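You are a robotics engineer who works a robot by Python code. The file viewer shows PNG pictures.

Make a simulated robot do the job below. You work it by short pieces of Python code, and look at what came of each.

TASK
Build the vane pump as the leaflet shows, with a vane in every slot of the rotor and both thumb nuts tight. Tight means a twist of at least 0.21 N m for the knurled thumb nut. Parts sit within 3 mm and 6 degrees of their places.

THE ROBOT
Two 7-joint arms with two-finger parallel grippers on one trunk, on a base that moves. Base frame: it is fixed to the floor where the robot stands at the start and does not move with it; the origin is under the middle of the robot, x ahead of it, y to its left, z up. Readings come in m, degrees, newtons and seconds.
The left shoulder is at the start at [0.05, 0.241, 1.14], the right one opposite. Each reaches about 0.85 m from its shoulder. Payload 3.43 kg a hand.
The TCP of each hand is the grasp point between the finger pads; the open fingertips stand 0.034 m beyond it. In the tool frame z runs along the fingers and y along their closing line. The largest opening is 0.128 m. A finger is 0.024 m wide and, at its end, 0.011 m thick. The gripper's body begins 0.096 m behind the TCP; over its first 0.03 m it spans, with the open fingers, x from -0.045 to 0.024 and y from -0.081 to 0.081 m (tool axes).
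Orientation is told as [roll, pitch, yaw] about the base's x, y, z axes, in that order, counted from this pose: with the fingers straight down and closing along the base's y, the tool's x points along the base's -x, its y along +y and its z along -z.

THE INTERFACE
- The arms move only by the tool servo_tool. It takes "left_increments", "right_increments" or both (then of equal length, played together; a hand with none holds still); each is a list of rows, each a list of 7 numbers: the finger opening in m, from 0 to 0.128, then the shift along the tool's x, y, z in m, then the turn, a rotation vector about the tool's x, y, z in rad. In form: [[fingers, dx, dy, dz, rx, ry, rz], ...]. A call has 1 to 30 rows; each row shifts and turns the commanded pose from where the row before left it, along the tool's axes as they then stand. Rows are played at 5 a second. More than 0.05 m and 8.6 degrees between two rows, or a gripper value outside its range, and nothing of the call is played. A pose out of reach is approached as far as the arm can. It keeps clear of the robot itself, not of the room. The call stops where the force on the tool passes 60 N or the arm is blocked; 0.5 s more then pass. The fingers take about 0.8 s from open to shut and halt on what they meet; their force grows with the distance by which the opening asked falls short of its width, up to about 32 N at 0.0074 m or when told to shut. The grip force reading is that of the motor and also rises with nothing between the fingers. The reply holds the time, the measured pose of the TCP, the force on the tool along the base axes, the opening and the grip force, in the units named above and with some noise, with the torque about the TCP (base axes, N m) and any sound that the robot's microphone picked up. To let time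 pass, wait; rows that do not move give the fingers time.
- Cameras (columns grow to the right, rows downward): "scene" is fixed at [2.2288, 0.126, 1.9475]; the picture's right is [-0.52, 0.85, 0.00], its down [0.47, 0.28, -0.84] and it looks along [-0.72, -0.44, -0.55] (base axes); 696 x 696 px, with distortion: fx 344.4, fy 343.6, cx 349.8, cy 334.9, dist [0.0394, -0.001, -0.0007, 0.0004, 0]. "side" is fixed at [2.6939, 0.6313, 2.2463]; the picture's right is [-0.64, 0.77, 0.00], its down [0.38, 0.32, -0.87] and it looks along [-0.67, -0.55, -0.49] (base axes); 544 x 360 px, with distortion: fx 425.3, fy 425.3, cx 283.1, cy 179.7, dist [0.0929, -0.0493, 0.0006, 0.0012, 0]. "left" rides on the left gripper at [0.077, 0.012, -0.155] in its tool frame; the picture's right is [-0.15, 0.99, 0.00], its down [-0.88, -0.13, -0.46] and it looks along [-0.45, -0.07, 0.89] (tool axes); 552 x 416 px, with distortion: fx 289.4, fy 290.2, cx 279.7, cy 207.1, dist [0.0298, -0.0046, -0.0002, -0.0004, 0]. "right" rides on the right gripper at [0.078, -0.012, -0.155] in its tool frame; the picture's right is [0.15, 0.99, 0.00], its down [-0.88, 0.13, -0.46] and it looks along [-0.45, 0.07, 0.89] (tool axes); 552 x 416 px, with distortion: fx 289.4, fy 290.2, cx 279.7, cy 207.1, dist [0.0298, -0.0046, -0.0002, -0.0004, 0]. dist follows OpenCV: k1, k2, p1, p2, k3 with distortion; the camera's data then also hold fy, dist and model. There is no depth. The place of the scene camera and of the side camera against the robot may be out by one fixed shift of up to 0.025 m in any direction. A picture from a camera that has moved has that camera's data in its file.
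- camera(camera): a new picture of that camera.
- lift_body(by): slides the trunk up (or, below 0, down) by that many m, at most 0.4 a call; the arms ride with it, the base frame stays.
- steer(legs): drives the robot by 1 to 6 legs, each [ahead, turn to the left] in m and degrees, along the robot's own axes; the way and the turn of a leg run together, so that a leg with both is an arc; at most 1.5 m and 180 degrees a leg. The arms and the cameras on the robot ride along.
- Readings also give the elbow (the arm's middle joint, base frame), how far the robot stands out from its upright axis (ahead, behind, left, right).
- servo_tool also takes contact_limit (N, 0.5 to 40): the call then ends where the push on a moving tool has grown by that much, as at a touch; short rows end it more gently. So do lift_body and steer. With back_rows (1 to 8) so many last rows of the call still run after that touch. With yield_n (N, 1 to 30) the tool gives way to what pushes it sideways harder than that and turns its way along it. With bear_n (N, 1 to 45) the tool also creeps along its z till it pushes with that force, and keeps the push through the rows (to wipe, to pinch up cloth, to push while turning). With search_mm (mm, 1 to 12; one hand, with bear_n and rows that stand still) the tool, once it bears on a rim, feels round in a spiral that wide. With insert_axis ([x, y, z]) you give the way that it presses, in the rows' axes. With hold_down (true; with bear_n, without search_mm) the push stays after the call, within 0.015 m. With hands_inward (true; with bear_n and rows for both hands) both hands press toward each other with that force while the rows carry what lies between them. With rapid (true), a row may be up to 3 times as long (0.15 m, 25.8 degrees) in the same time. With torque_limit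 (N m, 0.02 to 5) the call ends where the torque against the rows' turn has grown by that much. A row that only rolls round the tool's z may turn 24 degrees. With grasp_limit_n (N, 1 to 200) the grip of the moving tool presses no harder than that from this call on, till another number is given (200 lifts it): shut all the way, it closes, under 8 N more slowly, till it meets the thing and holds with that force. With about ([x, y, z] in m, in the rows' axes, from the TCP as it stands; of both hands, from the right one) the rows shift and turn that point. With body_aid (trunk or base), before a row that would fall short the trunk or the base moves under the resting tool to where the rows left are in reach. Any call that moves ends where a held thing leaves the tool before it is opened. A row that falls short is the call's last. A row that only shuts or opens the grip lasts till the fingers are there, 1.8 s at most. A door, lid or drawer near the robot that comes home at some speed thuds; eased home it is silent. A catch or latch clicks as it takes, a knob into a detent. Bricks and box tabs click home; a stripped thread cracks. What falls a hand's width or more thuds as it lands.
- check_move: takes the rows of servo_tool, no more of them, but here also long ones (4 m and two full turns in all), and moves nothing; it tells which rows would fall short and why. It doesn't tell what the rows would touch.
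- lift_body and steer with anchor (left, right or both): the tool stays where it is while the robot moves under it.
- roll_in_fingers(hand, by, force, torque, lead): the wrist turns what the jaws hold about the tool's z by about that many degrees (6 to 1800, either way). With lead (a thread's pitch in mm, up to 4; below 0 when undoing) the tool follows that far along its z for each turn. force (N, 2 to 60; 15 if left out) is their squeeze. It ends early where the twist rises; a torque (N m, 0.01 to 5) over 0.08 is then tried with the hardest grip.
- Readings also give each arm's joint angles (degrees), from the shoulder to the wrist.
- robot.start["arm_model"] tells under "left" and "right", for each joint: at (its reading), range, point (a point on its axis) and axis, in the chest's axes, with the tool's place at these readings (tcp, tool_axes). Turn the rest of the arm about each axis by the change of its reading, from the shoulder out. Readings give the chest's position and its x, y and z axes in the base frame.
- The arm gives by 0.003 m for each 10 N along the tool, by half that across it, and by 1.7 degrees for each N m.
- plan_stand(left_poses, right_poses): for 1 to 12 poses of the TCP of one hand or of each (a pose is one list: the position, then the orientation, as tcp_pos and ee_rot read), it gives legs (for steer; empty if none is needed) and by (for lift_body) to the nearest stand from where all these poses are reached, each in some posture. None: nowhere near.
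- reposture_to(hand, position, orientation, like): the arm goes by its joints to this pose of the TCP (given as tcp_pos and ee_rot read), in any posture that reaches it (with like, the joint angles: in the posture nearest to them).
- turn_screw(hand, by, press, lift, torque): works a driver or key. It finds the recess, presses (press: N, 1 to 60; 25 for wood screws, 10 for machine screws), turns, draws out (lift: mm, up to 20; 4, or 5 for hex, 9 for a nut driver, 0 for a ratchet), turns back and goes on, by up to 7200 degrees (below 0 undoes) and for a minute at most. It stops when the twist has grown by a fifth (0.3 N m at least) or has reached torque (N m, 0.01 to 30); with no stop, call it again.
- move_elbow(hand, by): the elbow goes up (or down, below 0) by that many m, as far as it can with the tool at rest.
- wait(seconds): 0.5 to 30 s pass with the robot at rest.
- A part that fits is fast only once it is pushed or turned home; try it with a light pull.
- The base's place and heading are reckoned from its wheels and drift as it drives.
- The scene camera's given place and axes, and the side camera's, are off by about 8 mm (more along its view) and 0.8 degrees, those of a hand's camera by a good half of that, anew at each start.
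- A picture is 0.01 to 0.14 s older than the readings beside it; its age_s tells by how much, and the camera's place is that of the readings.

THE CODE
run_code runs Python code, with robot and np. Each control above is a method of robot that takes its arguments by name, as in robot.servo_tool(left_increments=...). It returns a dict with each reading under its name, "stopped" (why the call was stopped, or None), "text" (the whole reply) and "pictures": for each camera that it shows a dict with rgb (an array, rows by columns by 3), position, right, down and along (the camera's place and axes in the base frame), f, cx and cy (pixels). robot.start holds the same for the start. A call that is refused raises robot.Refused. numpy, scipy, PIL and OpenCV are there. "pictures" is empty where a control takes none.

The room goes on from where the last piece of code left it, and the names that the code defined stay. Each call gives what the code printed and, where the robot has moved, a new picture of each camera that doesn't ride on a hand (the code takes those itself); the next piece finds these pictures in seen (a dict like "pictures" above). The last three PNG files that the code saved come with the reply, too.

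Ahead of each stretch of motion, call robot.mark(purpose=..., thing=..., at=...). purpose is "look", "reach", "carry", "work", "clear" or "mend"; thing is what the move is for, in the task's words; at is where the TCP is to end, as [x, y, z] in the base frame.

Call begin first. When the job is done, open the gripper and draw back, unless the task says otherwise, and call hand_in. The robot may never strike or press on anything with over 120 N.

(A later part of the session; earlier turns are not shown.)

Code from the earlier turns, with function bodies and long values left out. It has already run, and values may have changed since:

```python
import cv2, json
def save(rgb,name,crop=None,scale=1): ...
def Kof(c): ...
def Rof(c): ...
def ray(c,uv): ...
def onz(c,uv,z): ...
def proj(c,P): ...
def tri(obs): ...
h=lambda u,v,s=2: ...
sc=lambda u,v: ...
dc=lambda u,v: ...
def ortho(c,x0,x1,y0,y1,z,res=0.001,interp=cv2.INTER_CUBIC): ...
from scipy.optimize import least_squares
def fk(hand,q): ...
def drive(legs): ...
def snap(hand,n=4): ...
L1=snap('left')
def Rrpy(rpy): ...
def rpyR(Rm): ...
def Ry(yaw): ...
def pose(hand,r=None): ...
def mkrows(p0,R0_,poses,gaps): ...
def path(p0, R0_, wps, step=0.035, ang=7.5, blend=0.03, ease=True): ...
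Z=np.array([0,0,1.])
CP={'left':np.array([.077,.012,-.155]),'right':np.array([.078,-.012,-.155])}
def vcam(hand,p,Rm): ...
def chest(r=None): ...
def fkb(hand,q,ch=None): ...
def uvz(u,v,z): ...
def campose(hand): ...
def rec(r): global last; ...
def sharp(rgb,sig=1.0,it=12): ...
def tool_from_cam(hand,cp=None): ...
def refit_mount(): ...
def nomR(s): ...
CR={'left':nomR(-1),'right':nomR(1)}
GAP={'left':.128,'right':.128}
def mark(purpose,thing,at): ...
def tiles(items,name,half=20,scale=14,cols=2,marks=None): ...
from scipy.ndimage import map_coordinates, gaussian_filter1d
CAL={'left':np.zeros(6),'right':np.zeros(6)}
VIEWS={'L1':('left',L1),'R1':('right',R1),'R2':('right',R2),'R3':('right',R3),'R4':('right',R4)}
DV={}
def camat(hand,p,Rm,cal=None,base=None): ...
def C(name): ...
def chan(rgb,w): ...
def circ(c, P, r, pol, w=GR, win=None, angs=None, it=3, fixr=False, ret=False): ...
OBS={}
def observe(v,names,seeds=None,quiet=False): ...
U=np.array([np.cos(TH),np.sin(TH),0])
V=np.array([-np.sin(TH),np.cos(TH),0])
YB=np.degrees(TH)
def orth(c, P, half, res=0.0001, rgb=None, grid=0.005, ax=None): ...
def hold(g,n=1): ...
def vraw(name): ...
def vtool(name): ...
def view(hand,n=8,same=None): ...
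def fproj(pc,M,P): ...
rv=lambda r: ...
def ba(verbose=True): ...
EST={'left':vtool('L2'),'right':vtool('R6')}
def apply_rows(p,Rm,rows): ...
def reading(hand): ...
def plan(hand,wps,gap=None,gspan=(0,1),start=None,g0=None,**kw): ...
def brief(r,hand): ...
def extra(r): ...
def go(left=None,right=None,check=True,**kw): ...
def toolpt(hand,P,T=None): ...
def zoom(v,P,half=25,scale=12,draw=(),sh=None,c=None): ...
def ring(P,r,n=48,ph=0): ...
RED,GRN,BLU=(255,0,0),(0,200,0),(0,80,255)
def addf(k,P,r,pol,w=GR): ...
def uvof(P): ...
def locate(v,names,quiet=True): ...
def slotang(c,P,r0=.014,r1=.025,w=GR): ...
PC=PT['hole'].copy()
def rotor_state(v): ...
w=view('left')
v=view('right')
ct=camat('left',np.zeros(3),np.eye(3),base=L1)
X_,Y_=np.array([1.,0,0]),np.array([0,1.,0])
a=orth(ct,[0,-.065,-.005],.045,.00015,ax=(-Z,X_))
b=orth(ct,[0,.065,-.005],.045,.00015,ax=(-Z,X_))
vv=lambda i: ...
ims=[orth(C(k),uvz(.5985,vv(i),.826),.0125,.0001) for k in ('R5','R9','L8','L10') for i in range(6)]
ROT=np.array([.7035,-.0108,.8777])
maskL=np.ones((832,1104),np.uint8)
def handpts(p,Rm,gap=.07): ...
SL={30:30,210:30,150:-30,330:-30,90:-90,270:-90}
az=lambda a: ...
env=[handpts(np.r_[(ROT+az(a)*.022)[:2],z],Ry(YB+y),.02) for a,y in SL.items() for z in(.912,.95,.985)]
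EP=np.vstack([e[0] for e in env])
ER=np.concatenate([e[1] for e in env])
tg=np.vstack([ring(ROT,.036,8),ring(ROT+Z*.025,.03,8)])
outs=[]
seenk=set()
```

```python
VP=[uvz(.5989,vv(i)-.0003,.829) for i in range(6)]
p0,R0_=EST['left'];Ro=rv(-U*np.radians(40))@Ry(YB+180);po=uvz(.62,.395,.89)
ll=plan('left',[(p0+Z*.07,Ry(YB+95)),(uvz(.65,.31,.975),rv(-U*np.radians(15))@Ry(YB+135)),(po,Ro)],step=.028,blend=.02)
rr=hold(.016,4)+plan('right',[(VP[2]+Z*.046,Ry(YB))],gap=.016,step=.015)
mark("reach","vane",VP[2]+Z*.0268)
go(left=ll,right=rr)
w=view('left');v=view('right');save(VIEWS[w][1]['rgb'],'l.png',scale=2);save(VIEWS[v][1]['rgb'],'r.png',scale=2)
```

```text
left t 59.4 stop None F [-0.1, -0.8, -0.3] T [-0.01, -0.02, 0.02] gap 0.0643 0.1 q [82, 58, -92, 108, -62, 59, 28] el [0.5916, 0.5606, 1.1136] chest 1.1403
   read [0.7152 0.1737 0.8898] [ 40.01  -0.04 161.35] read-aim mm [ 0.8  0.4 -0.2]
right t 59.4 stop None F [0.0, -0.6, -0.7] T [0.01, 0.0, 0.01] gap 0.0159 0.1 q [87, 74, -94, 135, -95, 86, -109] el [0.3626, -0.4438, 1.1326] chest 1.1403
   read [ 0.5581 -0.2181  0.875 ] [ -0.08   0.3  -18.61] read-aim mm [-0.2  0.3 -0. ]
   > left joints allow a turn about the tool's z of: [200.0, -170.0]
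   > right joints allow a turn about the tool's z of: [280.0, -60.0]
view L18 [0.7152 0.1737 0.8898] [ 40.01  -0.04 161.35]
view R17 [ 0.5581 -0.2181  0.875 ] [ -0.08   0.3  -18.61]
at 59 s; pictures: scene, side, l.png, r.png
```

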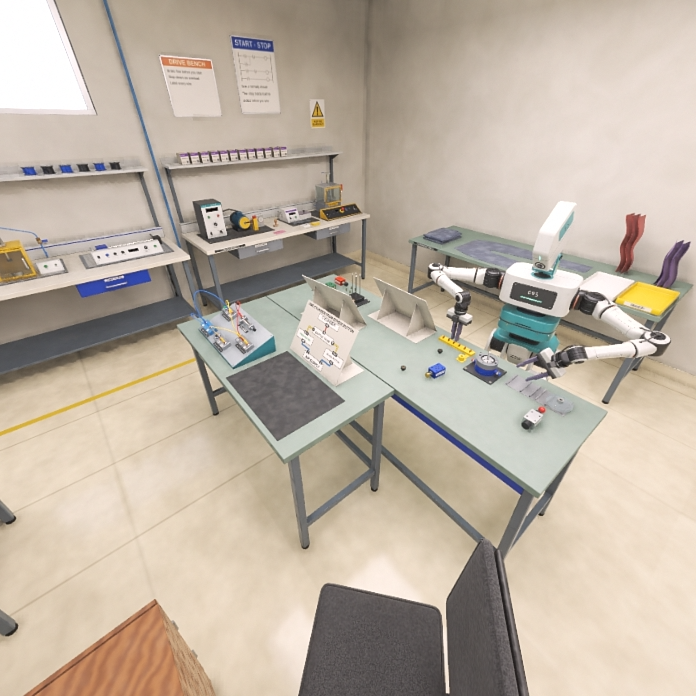

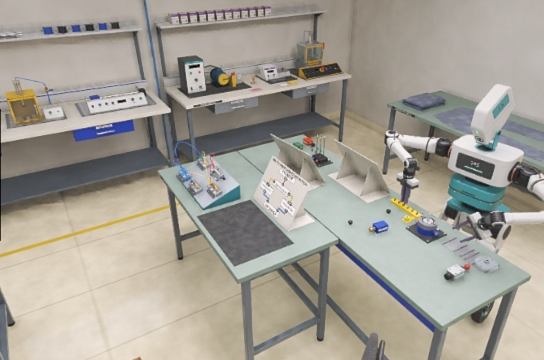

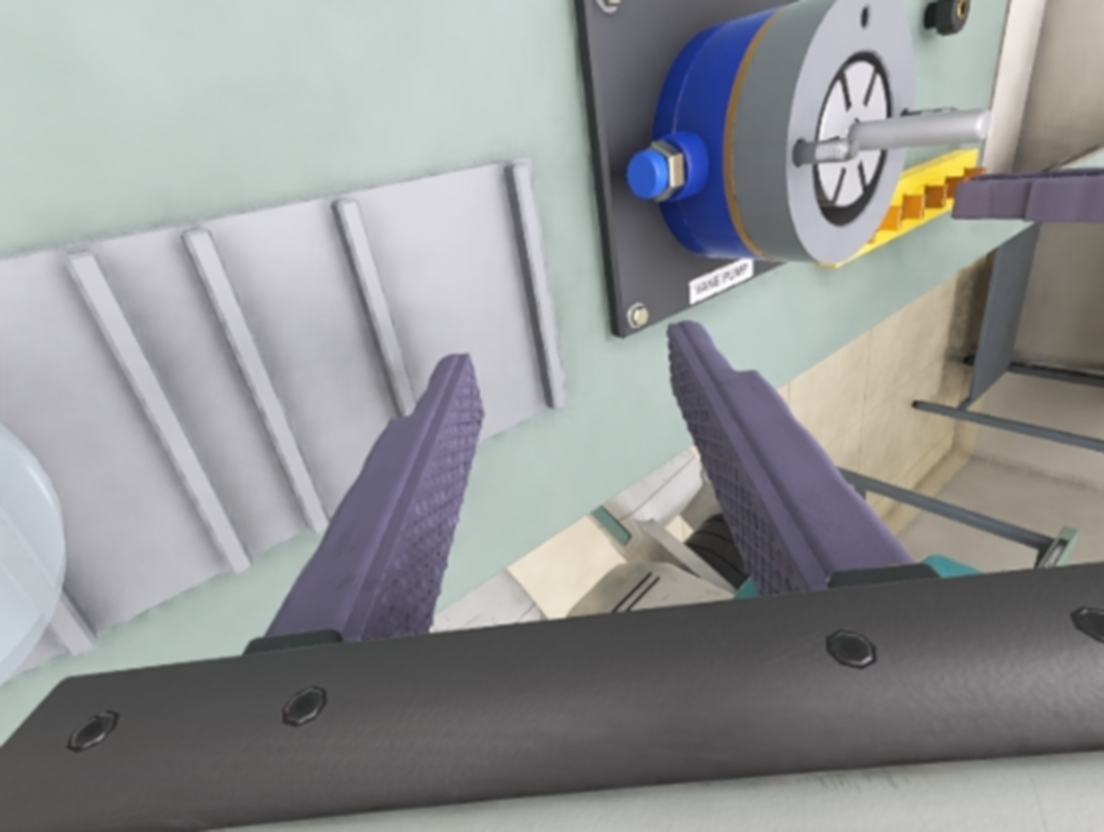

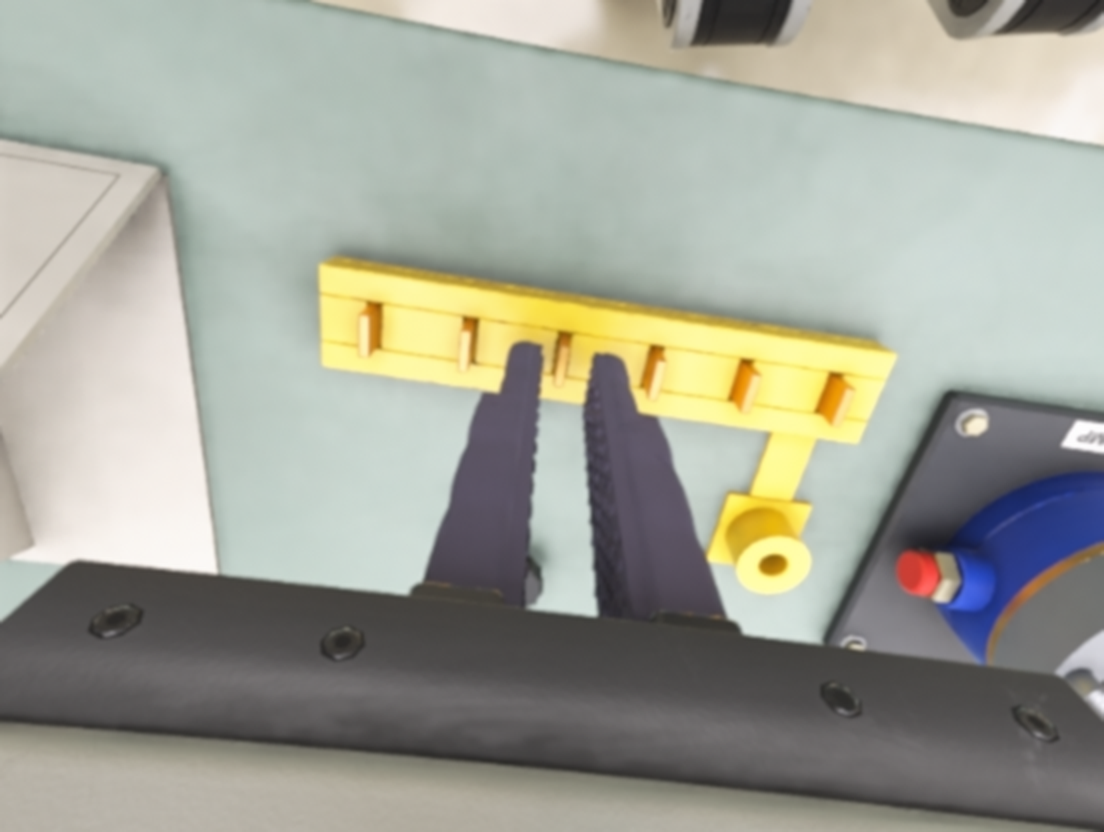

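```python
from scipy.ndimage import gaussian_filter
def vanetop(v,P):
    im=orth(C(v),P,.014,.0001,grid=0).astype(float);I=im[...,2]-.5*im[...,1];n=140
    pr=I[n-60:n+60].mean(0);g1=gaussian_filter1d(pr,2,order=1)
    sc_=[g1[j-18:j-10].max()-g1[j+10:j+18].min() for j in range(n-25,n+25)];j=n-25+int(np.argmax(gaussian_filter1d(sc_,2)))
    a=j-22+g1[j-22:j-5].argmax();b=j+5+g1[j+5:j+22].argmin();jc=(a+b)/2
    pr=I[:,int(jc)-7:int(jc)+8].mean(1);g2=gaussian_filter1d(pr,3,order=1)
    a2=n-110+g2[n-110:n-50].argmax();b2=n+50+g2[n+50:n+110].argmin()
    return P-V*(jc-n)*1e-4-U*((a2+b2)/2-n)*1e-4,(b-a)/10,(b2-a2)/10
locate('R17',['s1','holder'])
for k in ('R17','R9','R5'):
    print(k,[((uvof(vanetop(k,VP[i])[0]-VP[i])[:2]*1e3).round(1).tolist(),*map(float,vanetop(k,VP[i])[1:])) for i in range(6)])
ims=[orth(C('R17'),VP[i],.0125,.0001) for i in range(6)];save(np.hstack(ims),'c.png')
```

```text
located R17 [ 0.5585 -0.2183  0.8749] [ -0.07   0.31 -18.65] vs est mm [ 0.2  0.1 -0.1] rms 0.05
R17 [([-0.4, -0.5], 3.4, 15.2), ([-0.3, -0.3], 3.1, 15.6), ([-0.1, -0.6], 2.8, 15.4), ([-0.1, -0.6], 3.3, 15.4), ([-0.3, -0.4], 3.5, 14.9), ([-0.1, -0.3], 3.7, 14.9)]
R9 [([-0.5, -0.3], 3.0, 14.9), ([-0.5, -0.2], 3.3, 15.3), ([-0.8, -0.3], 3.2, 15.4), ([-0.3, -0.4], 3.5, 15.6), ([-0.6, -0.3], 3.6, 13.9), ([-0.1, -0.3], 3.6, 14.2)]
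R5 [([0.5, 0.1], 3.5, 14.4), ([-0.0, 0.1], 3.6, 15.7), ([-0.0, 0.3], 3.3, 15.7), ([0.0, 0.2], 2.9, 15.4), ([0.0, 0.3], 3.1, 15.6), ([0.1, -0.1], 3.2, 15.6)]
at 59 s; pictures: c.png
```

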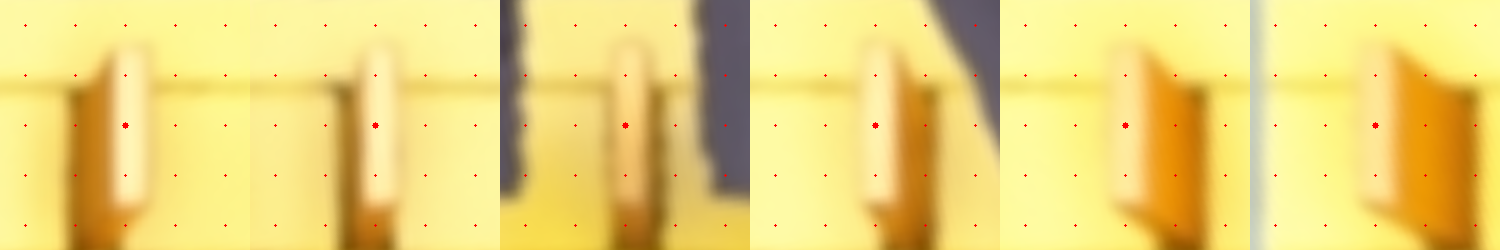

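```python
VP=[uvz(.5989,vv(i)-.0007,.8285) for i in range(6)]
def grip_vane(i,descend=True):
    global VT,VR
    if descend: go(right=plan('right',[(VP[i]+Z*.027,Ry(YB))],step=.01)+hold(GAP['right']))
    v=view('right');locate(v,['s1','holder'] if i>0 else ['holder']);Q=vanetop(v,VP[i]);off=toolpt('right',Q[0]);print('  vane',uvof(Q[0]-VP[i]),Q[1:],'in tool',off)
    assert abs(off[1])<.003 and abs(off[0])<.003
    dy=off[1]*.8 if abs(off[1])>.0005 else 0
    go(right=([[GAP['right'],0,dy,0,0,0,0]] if dy else [])+hold(0))
    v2=view('right');locate(v2,['s1','holder'] if i>0 else ['holder']);VT=toolpt('right',Q[0]);VR=EST['right'][1].T@np.c_[U,V,Z];print('  VT',VT)
    save(np.hstack([zoom(k,VP[i],30,10) for k in (v,v2)]),'a.png')
grip_vane(2)
```

```text
right t 60.4 stop None F [0.4, -0.2, -0.2] T [0.02, -0.01, 0.0] gap 0.0159 0.1 q [84, 74, -95, 135, -99, 83, -108] el [0.3607, -0.4473, 1.1265] chest 1.1403
   read [ 0.56   -0.2183  0.8545] [  0.3   -0.09 -19.09] read-aim mm [ 1.9  0.5 -1. ]
   > right joints allow a turn about the tool's z of: [280.0, -60.0]
view R18 [ 0.56   -0.2183  0.8545] [  0.3   -0.09 -19.09]
  located R18 [ 0.5588 -0.2191  0.8541] [  0.31  -0.06 -19.11] vs est mm [ 0.6 -0.3 -1.4] rms 0.07
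  vane [0.0001 0.0001 0.    ] (np.float64(2.8), np.float64(15.5)) in tool [0.0006 0.     0.0256]
right t 61.1 stop None F [-0.5, -0.3, -0.8] T [0.01, 0.02, -0.02] gap 0.0028 31.7 q [84, 74, -95, 135, -99, 83, -108] el [0.3597, -0.4402, 1.1275] chest 1.1403
   read [ 0.5593 -0.2185  0.8553] [  0.04  -0.54 -19.15] read-aim mm [0.5 0.6 1.1]
   > right joints allow a turn about the tool's z of: [280.0, -60.0]
view R19 [ 0.5593 -0.2185  0.8553] [  0.04  -0.54 -19.15]
  located R19 [ 0.5581 -0.2188  0.8542] [  0.03  -0.51 -19.16] vs est mm [-0.6  0.2  0. ] rms 0.05
  VT [0.0001 0.0001 0.0257]
at 61 s; pictures: scene, side, a.png
```

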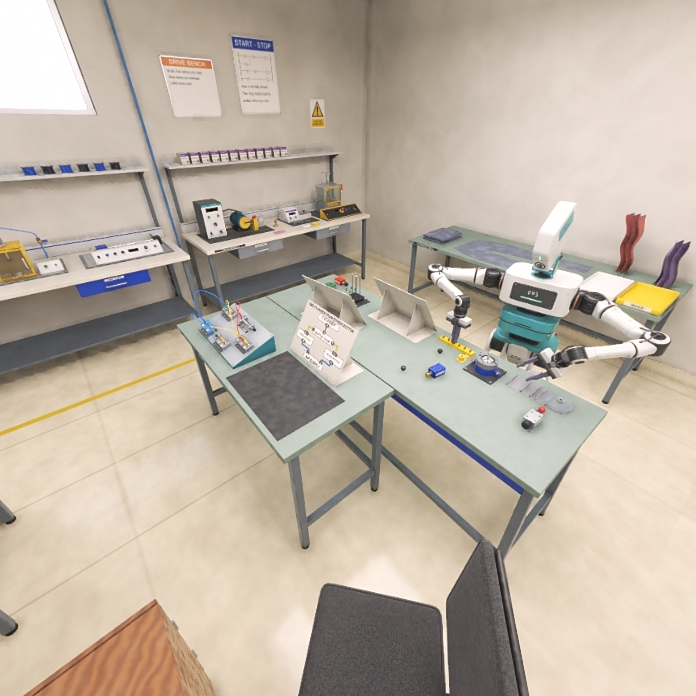

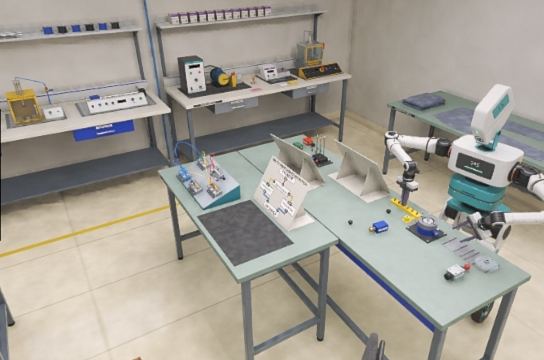

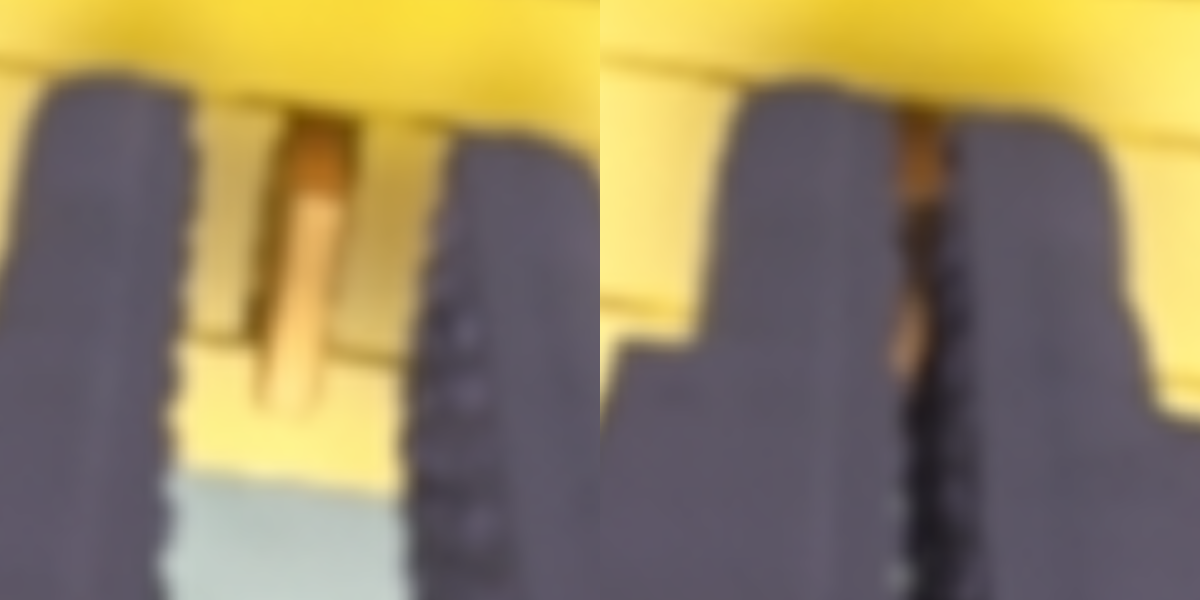

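```python
RANG=30.0;VH=.0235
def slot_target(a,rc,ang=None):
    a2=a+((RANG if ang is None else ang)-30);return ROT+az(a2)*rc,Ry(YB+SL[a]+(a2-a)),a2
def carry_vane(a,rc=.022,zt=.988):
    S,Rt,a2=slot_target(a,rc);p0,R0_=EST['right'];pt=S+Z*.004-Rt@(VT+[0,0,VH])
    mark("carry","vane",np.r_[pt[:2],.913])
    top=np.r_[(pt+az(a2)*.006)[:2],zt];m=p0+(top-p0)*.45;m[2]=zt-.012
    go(right=plan('right',[(p0+Z*.032,Ry(YB)),(m,Ry(YB+SL[a]*.5)),(top,Rt),(pt+Z*.012,Rt)],step=.026,blend=.018)+mkrows(pt+Z*.012,Rt,[(pt+Z*.005,Rt),(pt+Z*.001,Rt),(pt,Rt)],[0]*3))
    v=view('right');w=view('left');return v,w
v,w=carry_vane(150,zt=.975)
save(VIEWS[v][1]['rgb'],'r.png',scale=2);save(np.rot90(zoom(w,ROT+Z*.01,60,9)),'l.png')
```

```text
right t 65.0 stop None F [0.0, -0.3, 0.7] T [0.01, 0.02, 0.03] gap 0.0027 32.0 q [95, 21, -91, 102, -85, 90, -59] el [0.5816, -0.2739, 1.1676] chest 1.1401
   read [0.6889 0.0058 0.9321] [  0.15   0.05 -48.69] read-aim mm [-0.1  0.2  1.2]
   > right joints allow a turn about the tool's z of: [230.0, -110.0]
view R20 [0.6889 0.0058 0.9321] [  0.15   0.05 -48.69]
view L19 [0.7154 0.1739 0.8899] [ 40.01   0.02 161.35]
at 65 s; pictures: scene, side, r.png, l.png
```

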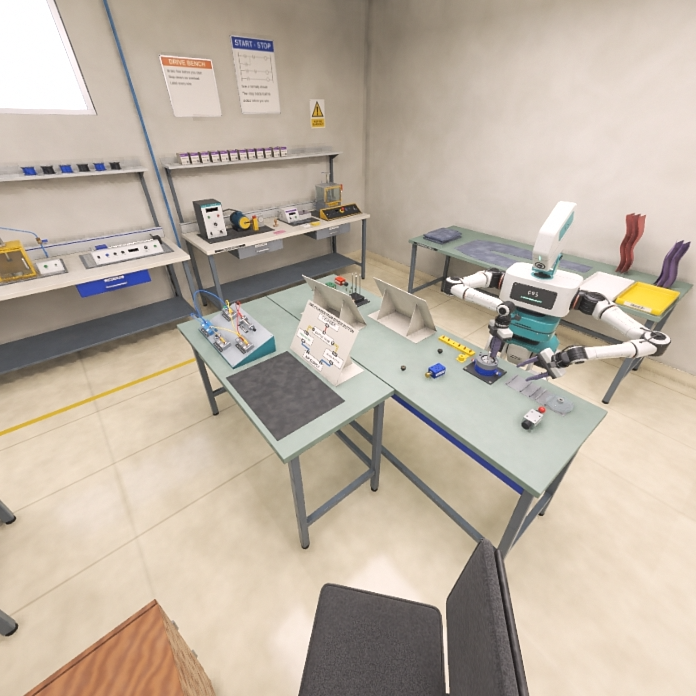

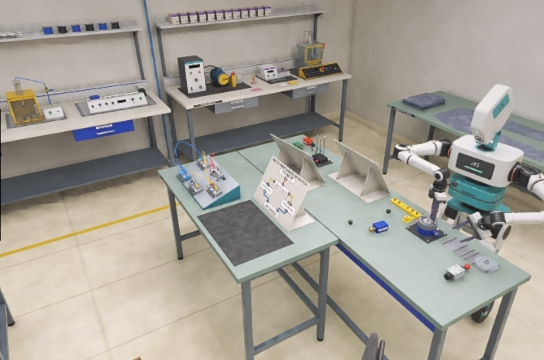

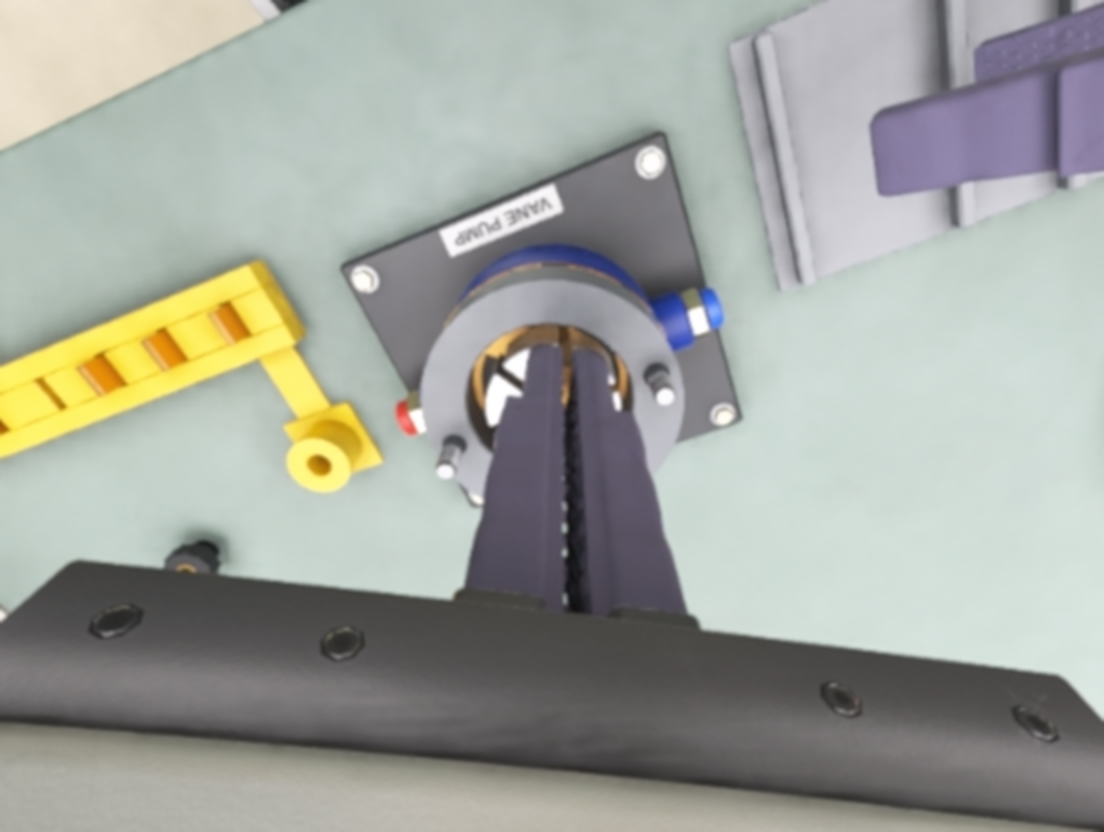

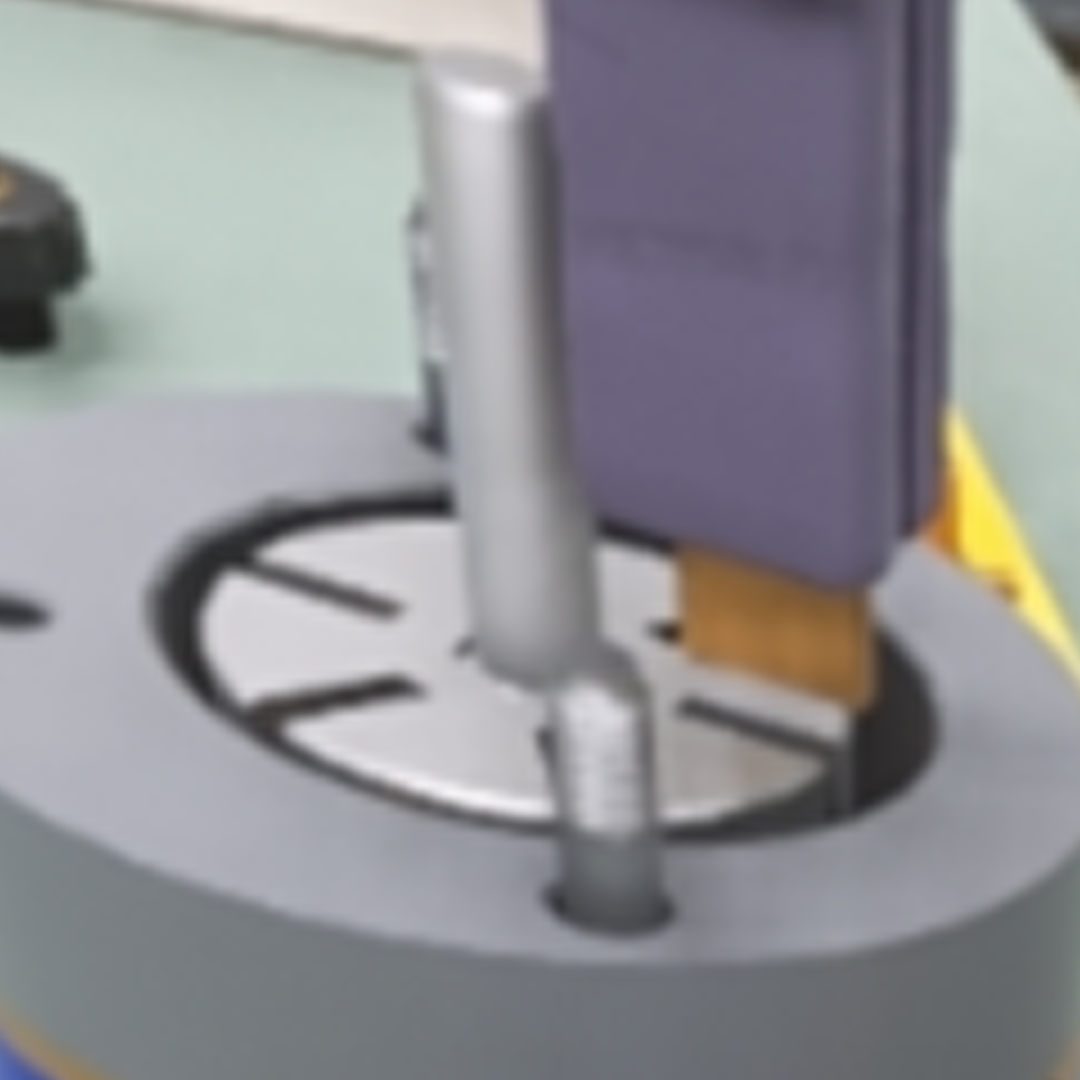

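```python
def slotoff(v,a,P=None,ang=None,rs=np.linspace(.0155,.0245,10),w=(0,.3,.7),c=None):
    c=c or C(v);P=ROT if P is None else P;a2=a+((RANG if ang is None else ang)-30);img=chan(c['rgb'],w);t=np.linspace(-.005,.005,101)
    Q=P+az(a2)*rs[:,None,None]+az(a2+90)*t[None,:,None];uv=proj(c,Q.reshape(-1,3))
    I=map_coordinates(img,[uv[:,1],uv[:,0]],order=3).reshape(len(rs),-1).mean(0);g_=gaussian_filter1d(I,2,order=1)
    i0=g_[5:55].argmin()+5;i1=g_[45:96].argmax()+45
    return round((t[i0]+t[i1])/2*1e3,2),round((t[i1]-t[i0])*1e3,1),round(min(-g_[i0],g_[i1]),1)
def slotend(v,a,w=(0,.3,.7)):
    c=C(v);a2=a+RANG-30;img=chan(c['rgb'],w);rs=np.linspace(.010,.016,61);t=np.linspace(-.0007,.0007,5)
    uv=proj(c,(ROT+az(a2)*rs[:,None,None]+az(a2+90)*t[None,:,None]).reshape(-1,3))
    I=map_coordinates(img,[uv[:,1],uv[:,0]],order=3).reshape(len(rs),-1).mean(1);return round(rs[gaussian_filter1d(I,2,order=1).argmin()]*1e3,1)
def rotorfit(v,slots):
    o=np.array([slotoff(v,a)[0] for a in slots]);A=np.array([[az(a+90)@U,az(a+90)@V,20*np.pi/180] for a in slots])
    x=np.linalg.lstsq(A,o,rcond=None)[0];return x.round(2),(o-A@x).round(2)
addf('dh',PC+U*.041+Z*.024,.0032,-1)
locate('R20',['s1','s2','s3','holder','studL','studR'])
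observe('L17',['studL']);observe('L18',['s2','dh']);observe('L19',['s2','dh']);observe('R12',['s1','s4','holder','dh']);observe('R13',['s1','s4','holder','dh'])
print('L17',rotorfit('L17',[30,150,210,270,330]),[slotoff('L17',a) for a in (30,150,210,270,330)],[slotend('L17',a) for a in (30,150,210,270,330)])
print('bore',[uvof(circ(C(k),np.r_[(PC-U*.003)[:2],.878],.033,-1,(0,0,1),win=.002)[0]-ROT) for k in ('L17','L18')],circ(C('L17'),np.r_[(PC-U*.003)[:2],.878],.033,-1,(0,0,1),win=.002)[1])
for k in ('L18','L19'): print(k,rotorfit(k,[30,150,330]),[slotoff(k,a) for a in (30,150,210,330)],[slotend(k,a) for a in (30,150,210,330)],OBS[(k,'s2')],OBS[(k,'dh')])
print('R20',slotoff('R20',210,rs=np.linspace(.02,.025,5)))
def vane_state(a,rc=.022):
    p,Rm=EST['right'];S,Rt,a2=slot_target(a,rc);B=p+Rm@(VT*[1,0,1]+[-VR[0,2]*VH,VY,VH]);d=B-ROT
    print('  vane bottom: radial %.2f lateral %.2f height %.2f  yaw err %.2f'%(d@az(a2)*1e3,d@az(a2+90)*1e3,d[2]*1e3,rpyR(Rm)[2]-rpyR(Rt)[2]),rpyR(Rm)[:2].round(2));return B,S,Rt
VY=.0001
vane_state(150)
```

```text
located R20 [0.6895 0.0059 0.9317] [  0.17   0.02 -48.73] vs est mm [0.5 0.3 0.9] rms 0.08
L17 studL r 3.12 e 0.06 d [-0.05 -0.16]
L18 s2 r 4.89 e 0.29 d [-0.94 -1.41]
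L18 dh r 2.94 e 0.16 d [2.23 1.37]
L19 s2 r 4.76 e 0.38 d [-0.59 -0.89]
L19 dh r 2.99 e 0.16 d [2.09 2.05]
R12 s1 r 6.54 e 0.01 d [0.43 0.5 ]
R12 s4 r 6.61 e 0.13 d [0.61 0.53]
R12 holder r 5.98 e 0.00 d [0.67 0.39]
R12 dh r 2.76 e 0.09 d [1.05 0.16]
R13 s1 r 6.50 e 0.12 d [0.49 0.44]
R13 s4 r 6.59 e 0.12 d [0.52 0.4 ]
R13 holder r 6.00 e 0.01 d [0.66 0.33]
R13 dh r 2.73 e 0.09 d [1.17 0.13]
L17 (array([-0.07,  0.07, -0.25]), array([-0.01,  0.01, -0.02,  0.01,  0.01])) [(np.float64(0.0), np.float64(4.0), np.float64(12.7)), (np.float64(-0.1), np.float64(4.0), np.float64(12.5)), (np.float64(-0.2), np.float64(4.0), np.float64(12.1)), (np.float64(-0.15), np.float64(4.1), np.float64(12.9)), (np.float64(-0.05), np.float64(4.1), np.float64(12.3))] [np.float64(12.8), np.float64(13.0), np.float64(12.9), np.float64(12.8), np.float64(12.7)]
bore [array([-0.0028, -0.0006,  0.0003]), array([-0.0009,  0.0016,  0.0003])] 0.033198107281397
L18 (array([1.3 , 0.92, 0.  ]), array([-0.,  0., -0.])) [(np.float64(0.15), np.float64(3.5), np.float64(6.5)), (np.float64(-1.45), np.float64(3.5), np.float64(4.7)), (np.float64(0.05), np.float64(3.7), np.float64(5.6)), (np.float64(1.45), np.float64(3.7), np.float64(4.8))] [np.float64(14.7), np.float64(11.8), np.float64(11.2), np.float64(13.8)] [319.9393 158.1629] [431.7672   8.3904]
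L19 (array([ 1.2 ,  1.7 , -0.21]), array([ 0., -0.,  0.])) [(np.float64(0.8), np.float64(3.4), np.float64(6.2)), (np.float64(-2.15), np.float64(3.9), np.float64(2.8)), (np.float64(0.5), np.float64(7.8), np.float64(0.1)), (np.float64(2.0), np.float64(3.8), np.float64(4.5))] [np.float64(14.6), np.float64(12.4), np.float64(11.0), np.float64(12.9)] [319.6485 158.299 ] [431.2087   9.2465]
R20 (np.float64(-0.05), np.float64(3.7), np.float64(9.6))
  vane bottom: radial 22.14 lateral -0.67 height 4.86  yaw err 0.14 [0.17 0.02]
at 65 s; pictures: none, as the robot has not moved
```

```python
RANG=29.75;ROT=ROT-U*.00007+V*.00007
for k in list(OBS):
    if k[0] in ('L18','L19','R12','R13'): 
        if k==('L18','s2'): s2o=OBS[k]
        del OBS[k]
# observer: tie L18 to the rotor as measured from above
for it in range(3):
    c=C('L18');o=np.array([slotoff('L18',a)[0] for a in (30,150,210,330)]);A=np.array([[az(a+90)@U,az(a+90)@V] for a in (30,150,210,330)]);x=np.linalg.lstsq(A,o,rcond=None)[0]*1e-3
    d0=ROT+U*x[0]+V*x[1]-c['position'];d1=ROT-c['position'];sh_=d1-d0*(d1@d0)/(d0@d0)
    DV['L18']=DV.get('L18',np.zeros(6))+np.r_[sh_,0,0,0]
print(DV['L18'],[slotoff('L18',a) for a in (30,150,210,330)],[slotend('L18',a) for a in (30,150,210,330)])
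CO=C('L18')
pts=np.vstack([np.r_[PC[:2],z]+az(a)*r_ for a in np.arange(-10,200,1.5) for r_,z in [(r,.878) for r in np.arange(.037,.052,.001)]+[(.052,z) for z in np.arange(.83,.878,.001)]])
uv=proj(CO,pts);pts=pts[uv[:,1]>4];uv=uv[uv[:,1]>4]
def samp(im,uv): return np.stack([map_coordinates(im[...,k],[uv[:,1],uv[:,0]],order=1,mode='nearest') for k in range(3)],1)
def prep(rgb): x=np.asarray(rgb,np.float32);return cv2.GaussianBlur(x,(0,0),1.)-cv2.GaussianBlur(x,(0,0),3.)
REF=samp(prep(CO['rgb']),uv)
def obscam(w):
    im=prep(VIEWS[w][1]['rgb']);M=Rof(CO)
    s=least_squares(lambda d:(samp(im,fproj(CO['position'],rv(d*1e-3)@M,pts))-REF).ravel(),np.zeros(3)+.01,loss='cauchy',f_scale=3,diff_step=None,jac=lambda d:np.stack([((samp(im,fproj(CO['position'],rv((d+e)*1e-3)@M,pts))-samp(im,fproj(CO['position'],rv((d-e)*1e-3)@M,pts)))).ravel() for e in np.eye(3)*.5],1))
    M=rv(s.x*1e-3)@M;c=dict(CO);c.update(rgb=VIEWS[w][1]['rgb'],right=M[:,0],down=M[:,1],along=M[:,2]);return c
def vane_draw():
    p,Rm=EST['right'];o=[]
    for y in (-.0015,.0015):
        o.append((np.array([p+Rm@(VT*[1,0,1]+[x-VR[0,2]*z,VY+y,z]) for x,z in((-.008,.009),(-.008,VH),(.008,VH),(.008,.009))]),RED))
    return o
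def slot_draw(As):
    return [(np.array([ROT+az(a+RANG-30)*r_+az(a+RANG+60)*t for r_,t in((.027,-.002),(.013,-.002),(.013,.002),(.027,.002))]),GRN) for a in As]
FEAT={-30:['s1','s2','s3','holder','studL','studR'],30:['s1','s2','s4','holder','studL','studR'],-90:['s1','s2','s3','s4','studL']}
def approach(a,rc=.022,to=.0012,gain=1.):
    B,S,Rt=vane_state(a,rc);p0,R0_=EST['right'];d=(S-B)*gain;d[2]=0;dz=B[2]-S[2]-to
    return go(right=mkrows(p0,R0_,[(p0+d-Z*dz*.5,R0_),(p0+d-Z*dz,R0_)],[0,0]),contact_limit=3)
approach(150)
v=view('right');w=view('left');locate(v,FEAT[-30]);vane_state(150);co=obscam(w)
save(np.hstack([np.rot90(zoom(w,ROT+az(150)*.02+Z*.003,22,14,draw=vane_draw()+slot_draw([30,150]),c=co)),zoom(v,ROT+az(150)*.025,22,14,draw=vane_draw()+slot_draw([150,210]),sh=(.9,15))]),'a.png')
```

```text
[-0.0013  0.0004  0.0004  0.      0.      0.    ] [(np.float64(0.15), np.float64(3.3), np.float64(6.5)), (np.float64(0.1), np.float64(3.6), np.float64(4.7)), (np.float64(0.15), np.float64(3.7), np.float64(5.7)), (np.float64(0.1), np.float64(3.8), np.float64(4.8))] [np.float64(13.1), np.float64(12.7), np.float64(12.9), np.float64(12.8)]
  vane bottom: radial 22.04 lateral -0.55 height 4.86  yaw err 0.39 [0.17 0.02]
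right t 65.7 stop None F [-0.1, 0.8, -0.4] T [0.02, 0.01, 0.0] gap 0.0027 31.9 q [96, 21, -92, 103, -85, 89, -58] el [0.5819, -0.2774, 1.1716] chest 1.1407
   read [0.6882 0.0053 0.9295] [  0.19  -0.02 -48.73] read-aim mm [-0.9 -0.2  1.4]
   > right joints allow a turn about the tool's z of: [230.0, -110.0]
view R21 [0.6882 0.0053 0.9295] [  0.19  -0.02 -48.73]
view L20 [0.7154 0.174  0.8899] [ 40.     0.03 161.35]
  located R21 [0.6886 0.0055 0.9293] [  0.18  -0.06 -48.72] vs est mm [-0.5 -0.   1.3] rms 0.06
  vane bottom: radial 22.23 lateral 0.35 height 2.46  yaw err 0.40 [ 0.18 -0.06]
at 66 s; pictures: scene, side, a.png
```

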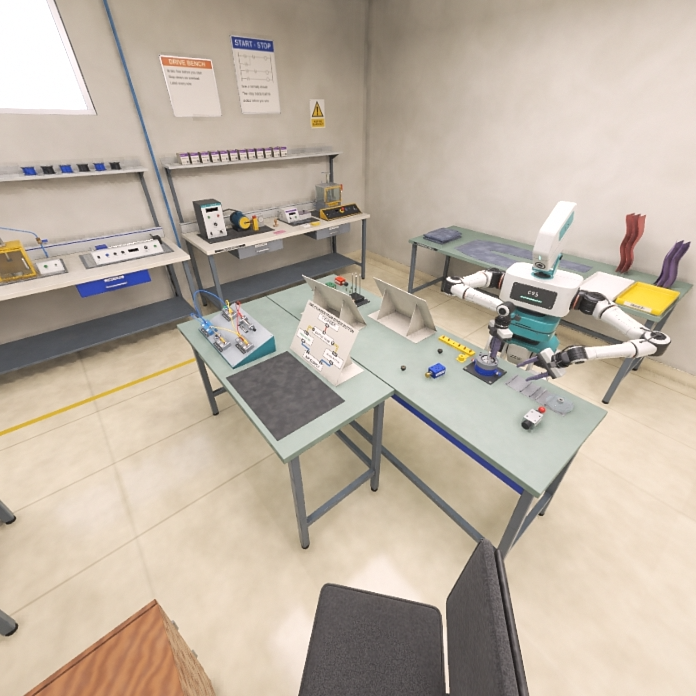

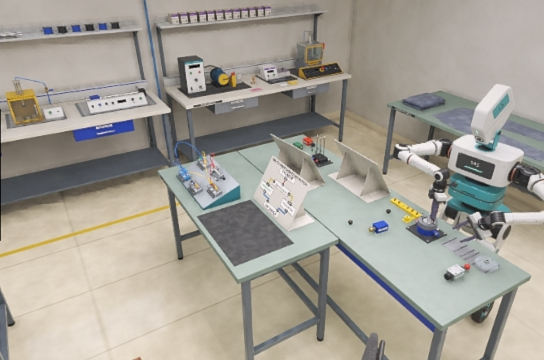

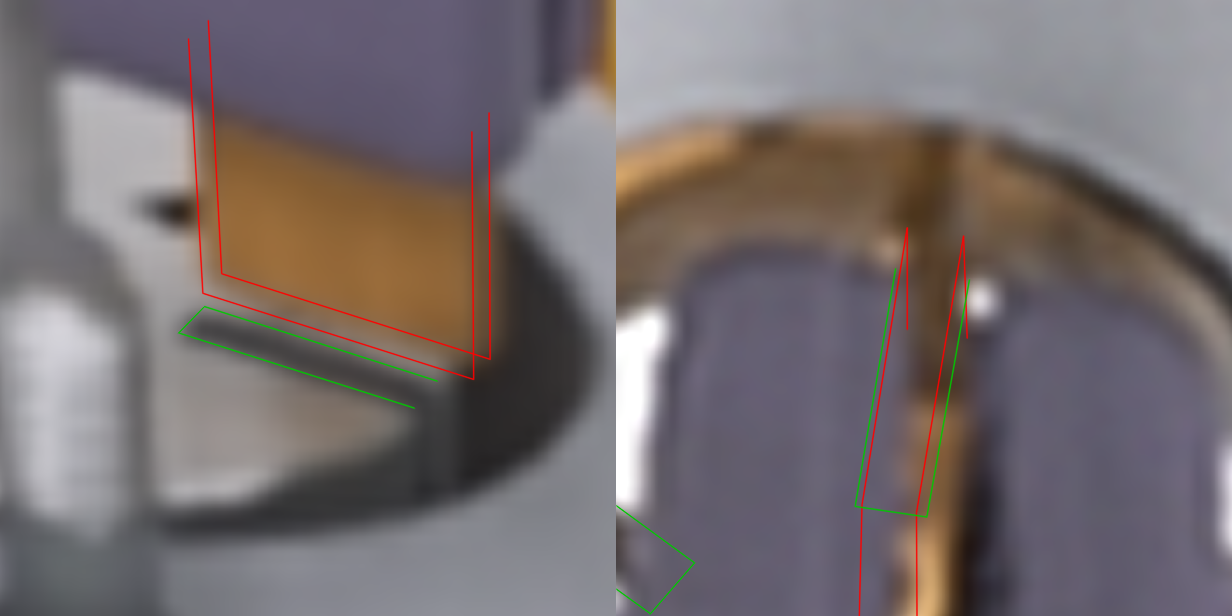

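```python
def insert_vane(a,rc=.022,gain=.7,zend=.9135):
    B,S,Rt=vane_state(a,rc);p0,R0_=EST['right'];d=(S-B)*gain;d[2]=0;dz=p0[2]-zend
    zs=[.0008,.002,.004,.0065];zs+=list(np.linspace(.0065,dz,4)[1:])
    return go(right=mkrows(p0,R0_,[(p0+d-Z*z,R0_) for z in zs],[0]*len(zs)),contact_limit=3)
def show_vane(a,name='a.png'):
    v=view('right');w=view('left');locate(v,FEAT[SL[a]]);vane_state(a);co=obscam(w)
    save(np.hstack([np.rot90(zoom(w,ROT+Z*.003,48,9,draw=vane_draw()+slot_draw([30,150,210,330]),c=co)),zoom(v,ROT+az(a)*.01,48,9,draw=vane_draw()+slot_draw(list(SL)),sh=(.9,15))]),name);return v,w
insert_vane(150);show_vane(150)
```

```text
vane bottom: radial 22.23 lateral 0.35 height 2.46  yaw err 0.40 [ 0.18 -0.06]
right t 67.6 stop None F [-0.4, 0.1, 0.8] T [0.02, -0.01, -0.01] gap 0.0027 33.0 q [94, 21, -93, 103, -87, 88, -58] el [0.5806, -0.2735, 1.1616] chest 1.1407
   read [0.6886 0.0053 0.9137] [  0.11   0.03 -48.72] read-aim mm [-0.3 -0.3  0.2]
   > right joints allow a turn about the tool's z of: [230.0, -110.0]
view R22 [0.6886 0.0053 0.9137] [  0.11   0.03 -48.72]
view L21 [0.7154 0.1739 0.8899] [ 40.     0.03 161.34]
  located R22 [0.6889 0.0054 0.9135] [  0.15  -0.   -48.72] vs est mm [-0.  -0.1 -0. ] rms 0.08
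  vane bottom: radial 22.02 lateral 0.24 height -13.39  yaw err 0.40 [ 0.15 -0.  ]
at 68 s; pictures: scene, side, a.png
```

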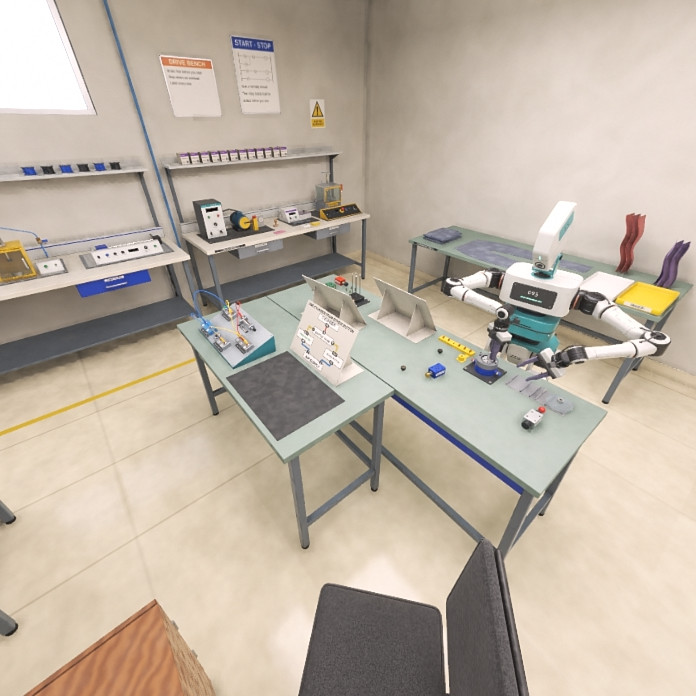

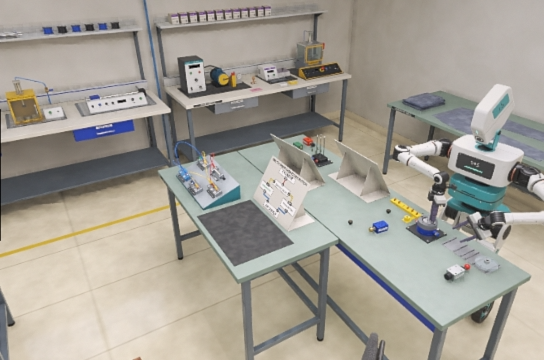

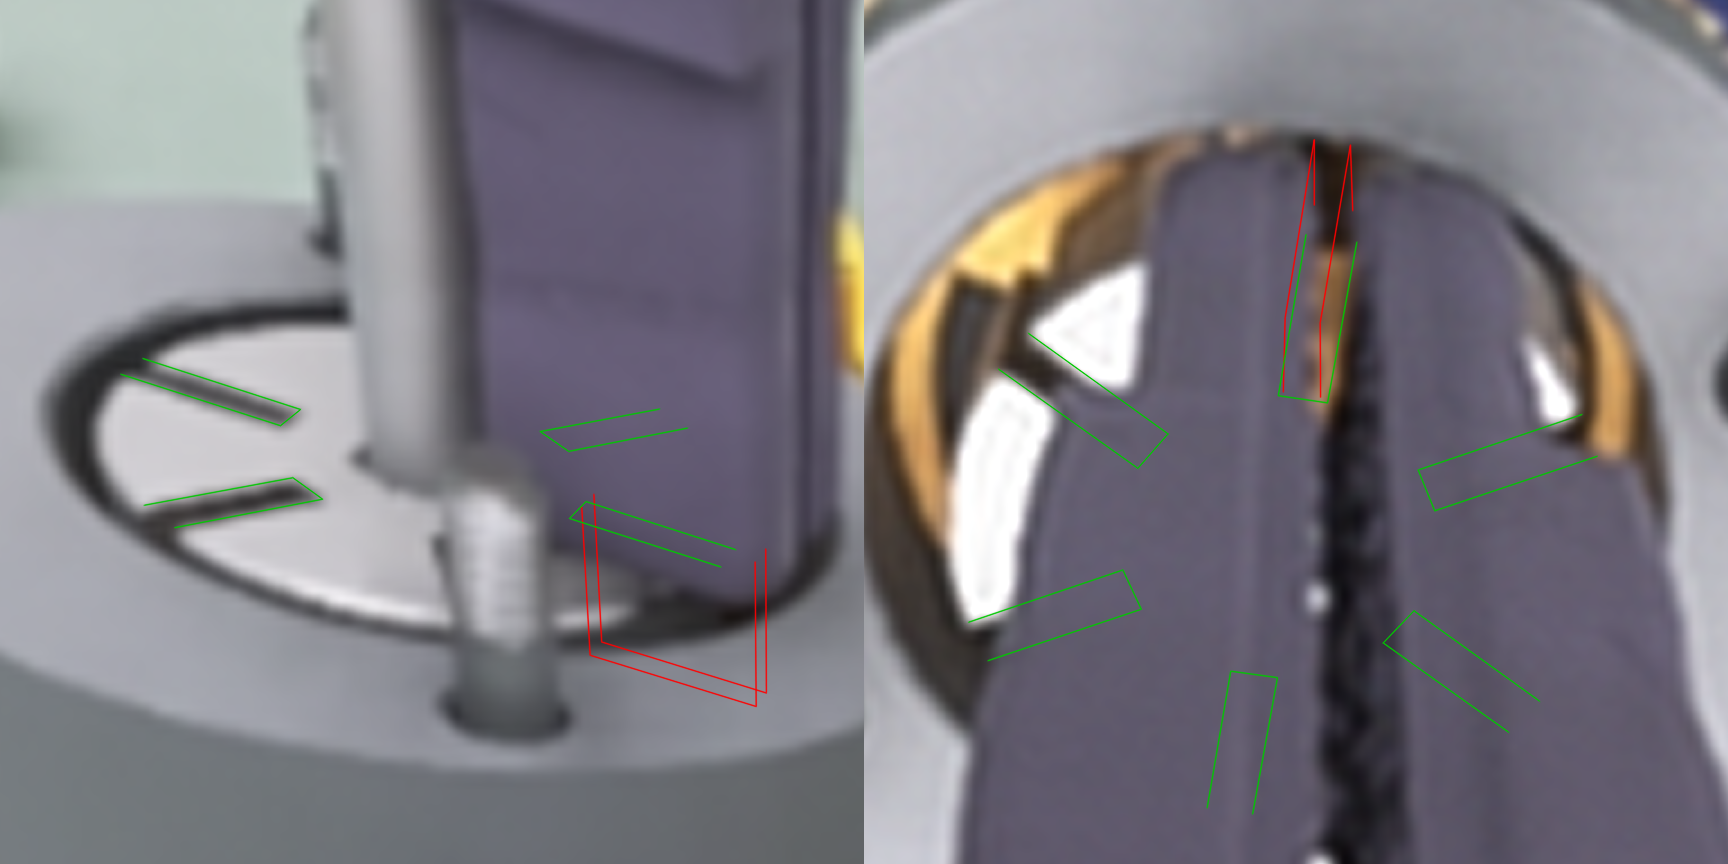

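```python
a=tri([(C('R17'),h(161,168)),(C('R9'),h(270,157)),(C('R3'),h(363,194)),(C('R1'),h(202,31))]);print(uvof(a[0]),a[1])
a2=tri([(C('R9'),h(289,485)),(C('R4'),h(97,331)),(C('R1'),h(191,284))]);print(uvof(a2[0]),a2[1])
vb=a[0]@V
def onv(c,uv,v0):
    o,d=ray(c,uv);return uvof(o+d*(v0-o@V)/(d@V))
print([onv(C(k),h(*p),vb) for k,p in (('R17',(0,372)),('R9',(0,592)),('R3',(203,570)),('R1',(0,207)))])
print(onv(C('R2'),(551-216/3,415-420/3),vb))
# outline of the gripper body, taken on its front plane
cr=camat('right',np.zeros(3),np.eye(3))
print([onz(cr,h(*p),-.096) for p in ((78,561),(1058,675),(0,628))])
save(seen['scene']['rgb'],'s.png',crop=(370,260,560,400),scale=7)
```

```text
[ 0.5571 -0.1752  0.8054] [array([0.4, 0. ]), array([-0.2,  0.1]), array([-0. ,  0.2]), array([ 0. , -0.3])]
[ 0.7506 -0.1777  0.801 ] [array([ 0.3, -0.2]), array([-0.1,  0.2]), array([-0.1, -0. ])]
[array([ 0.6021, -0.1752,  0.8848]), array([ 0.6618, -0.1752,  0.9873]), array([ 0.6636, -0.1752,  0.9836]), array([ 0.6593, -0.1752,  0.9842])]
[ 0.693  -0.1752  1.0364]
[array([ 0.0216, -0.0647, -0.096 ]), array([ 0.0215,  0.0659, -0.096 ]), array([ 0.0084, -0.0769, -0.096 ])]
at 68 s; pictures: s.png
```

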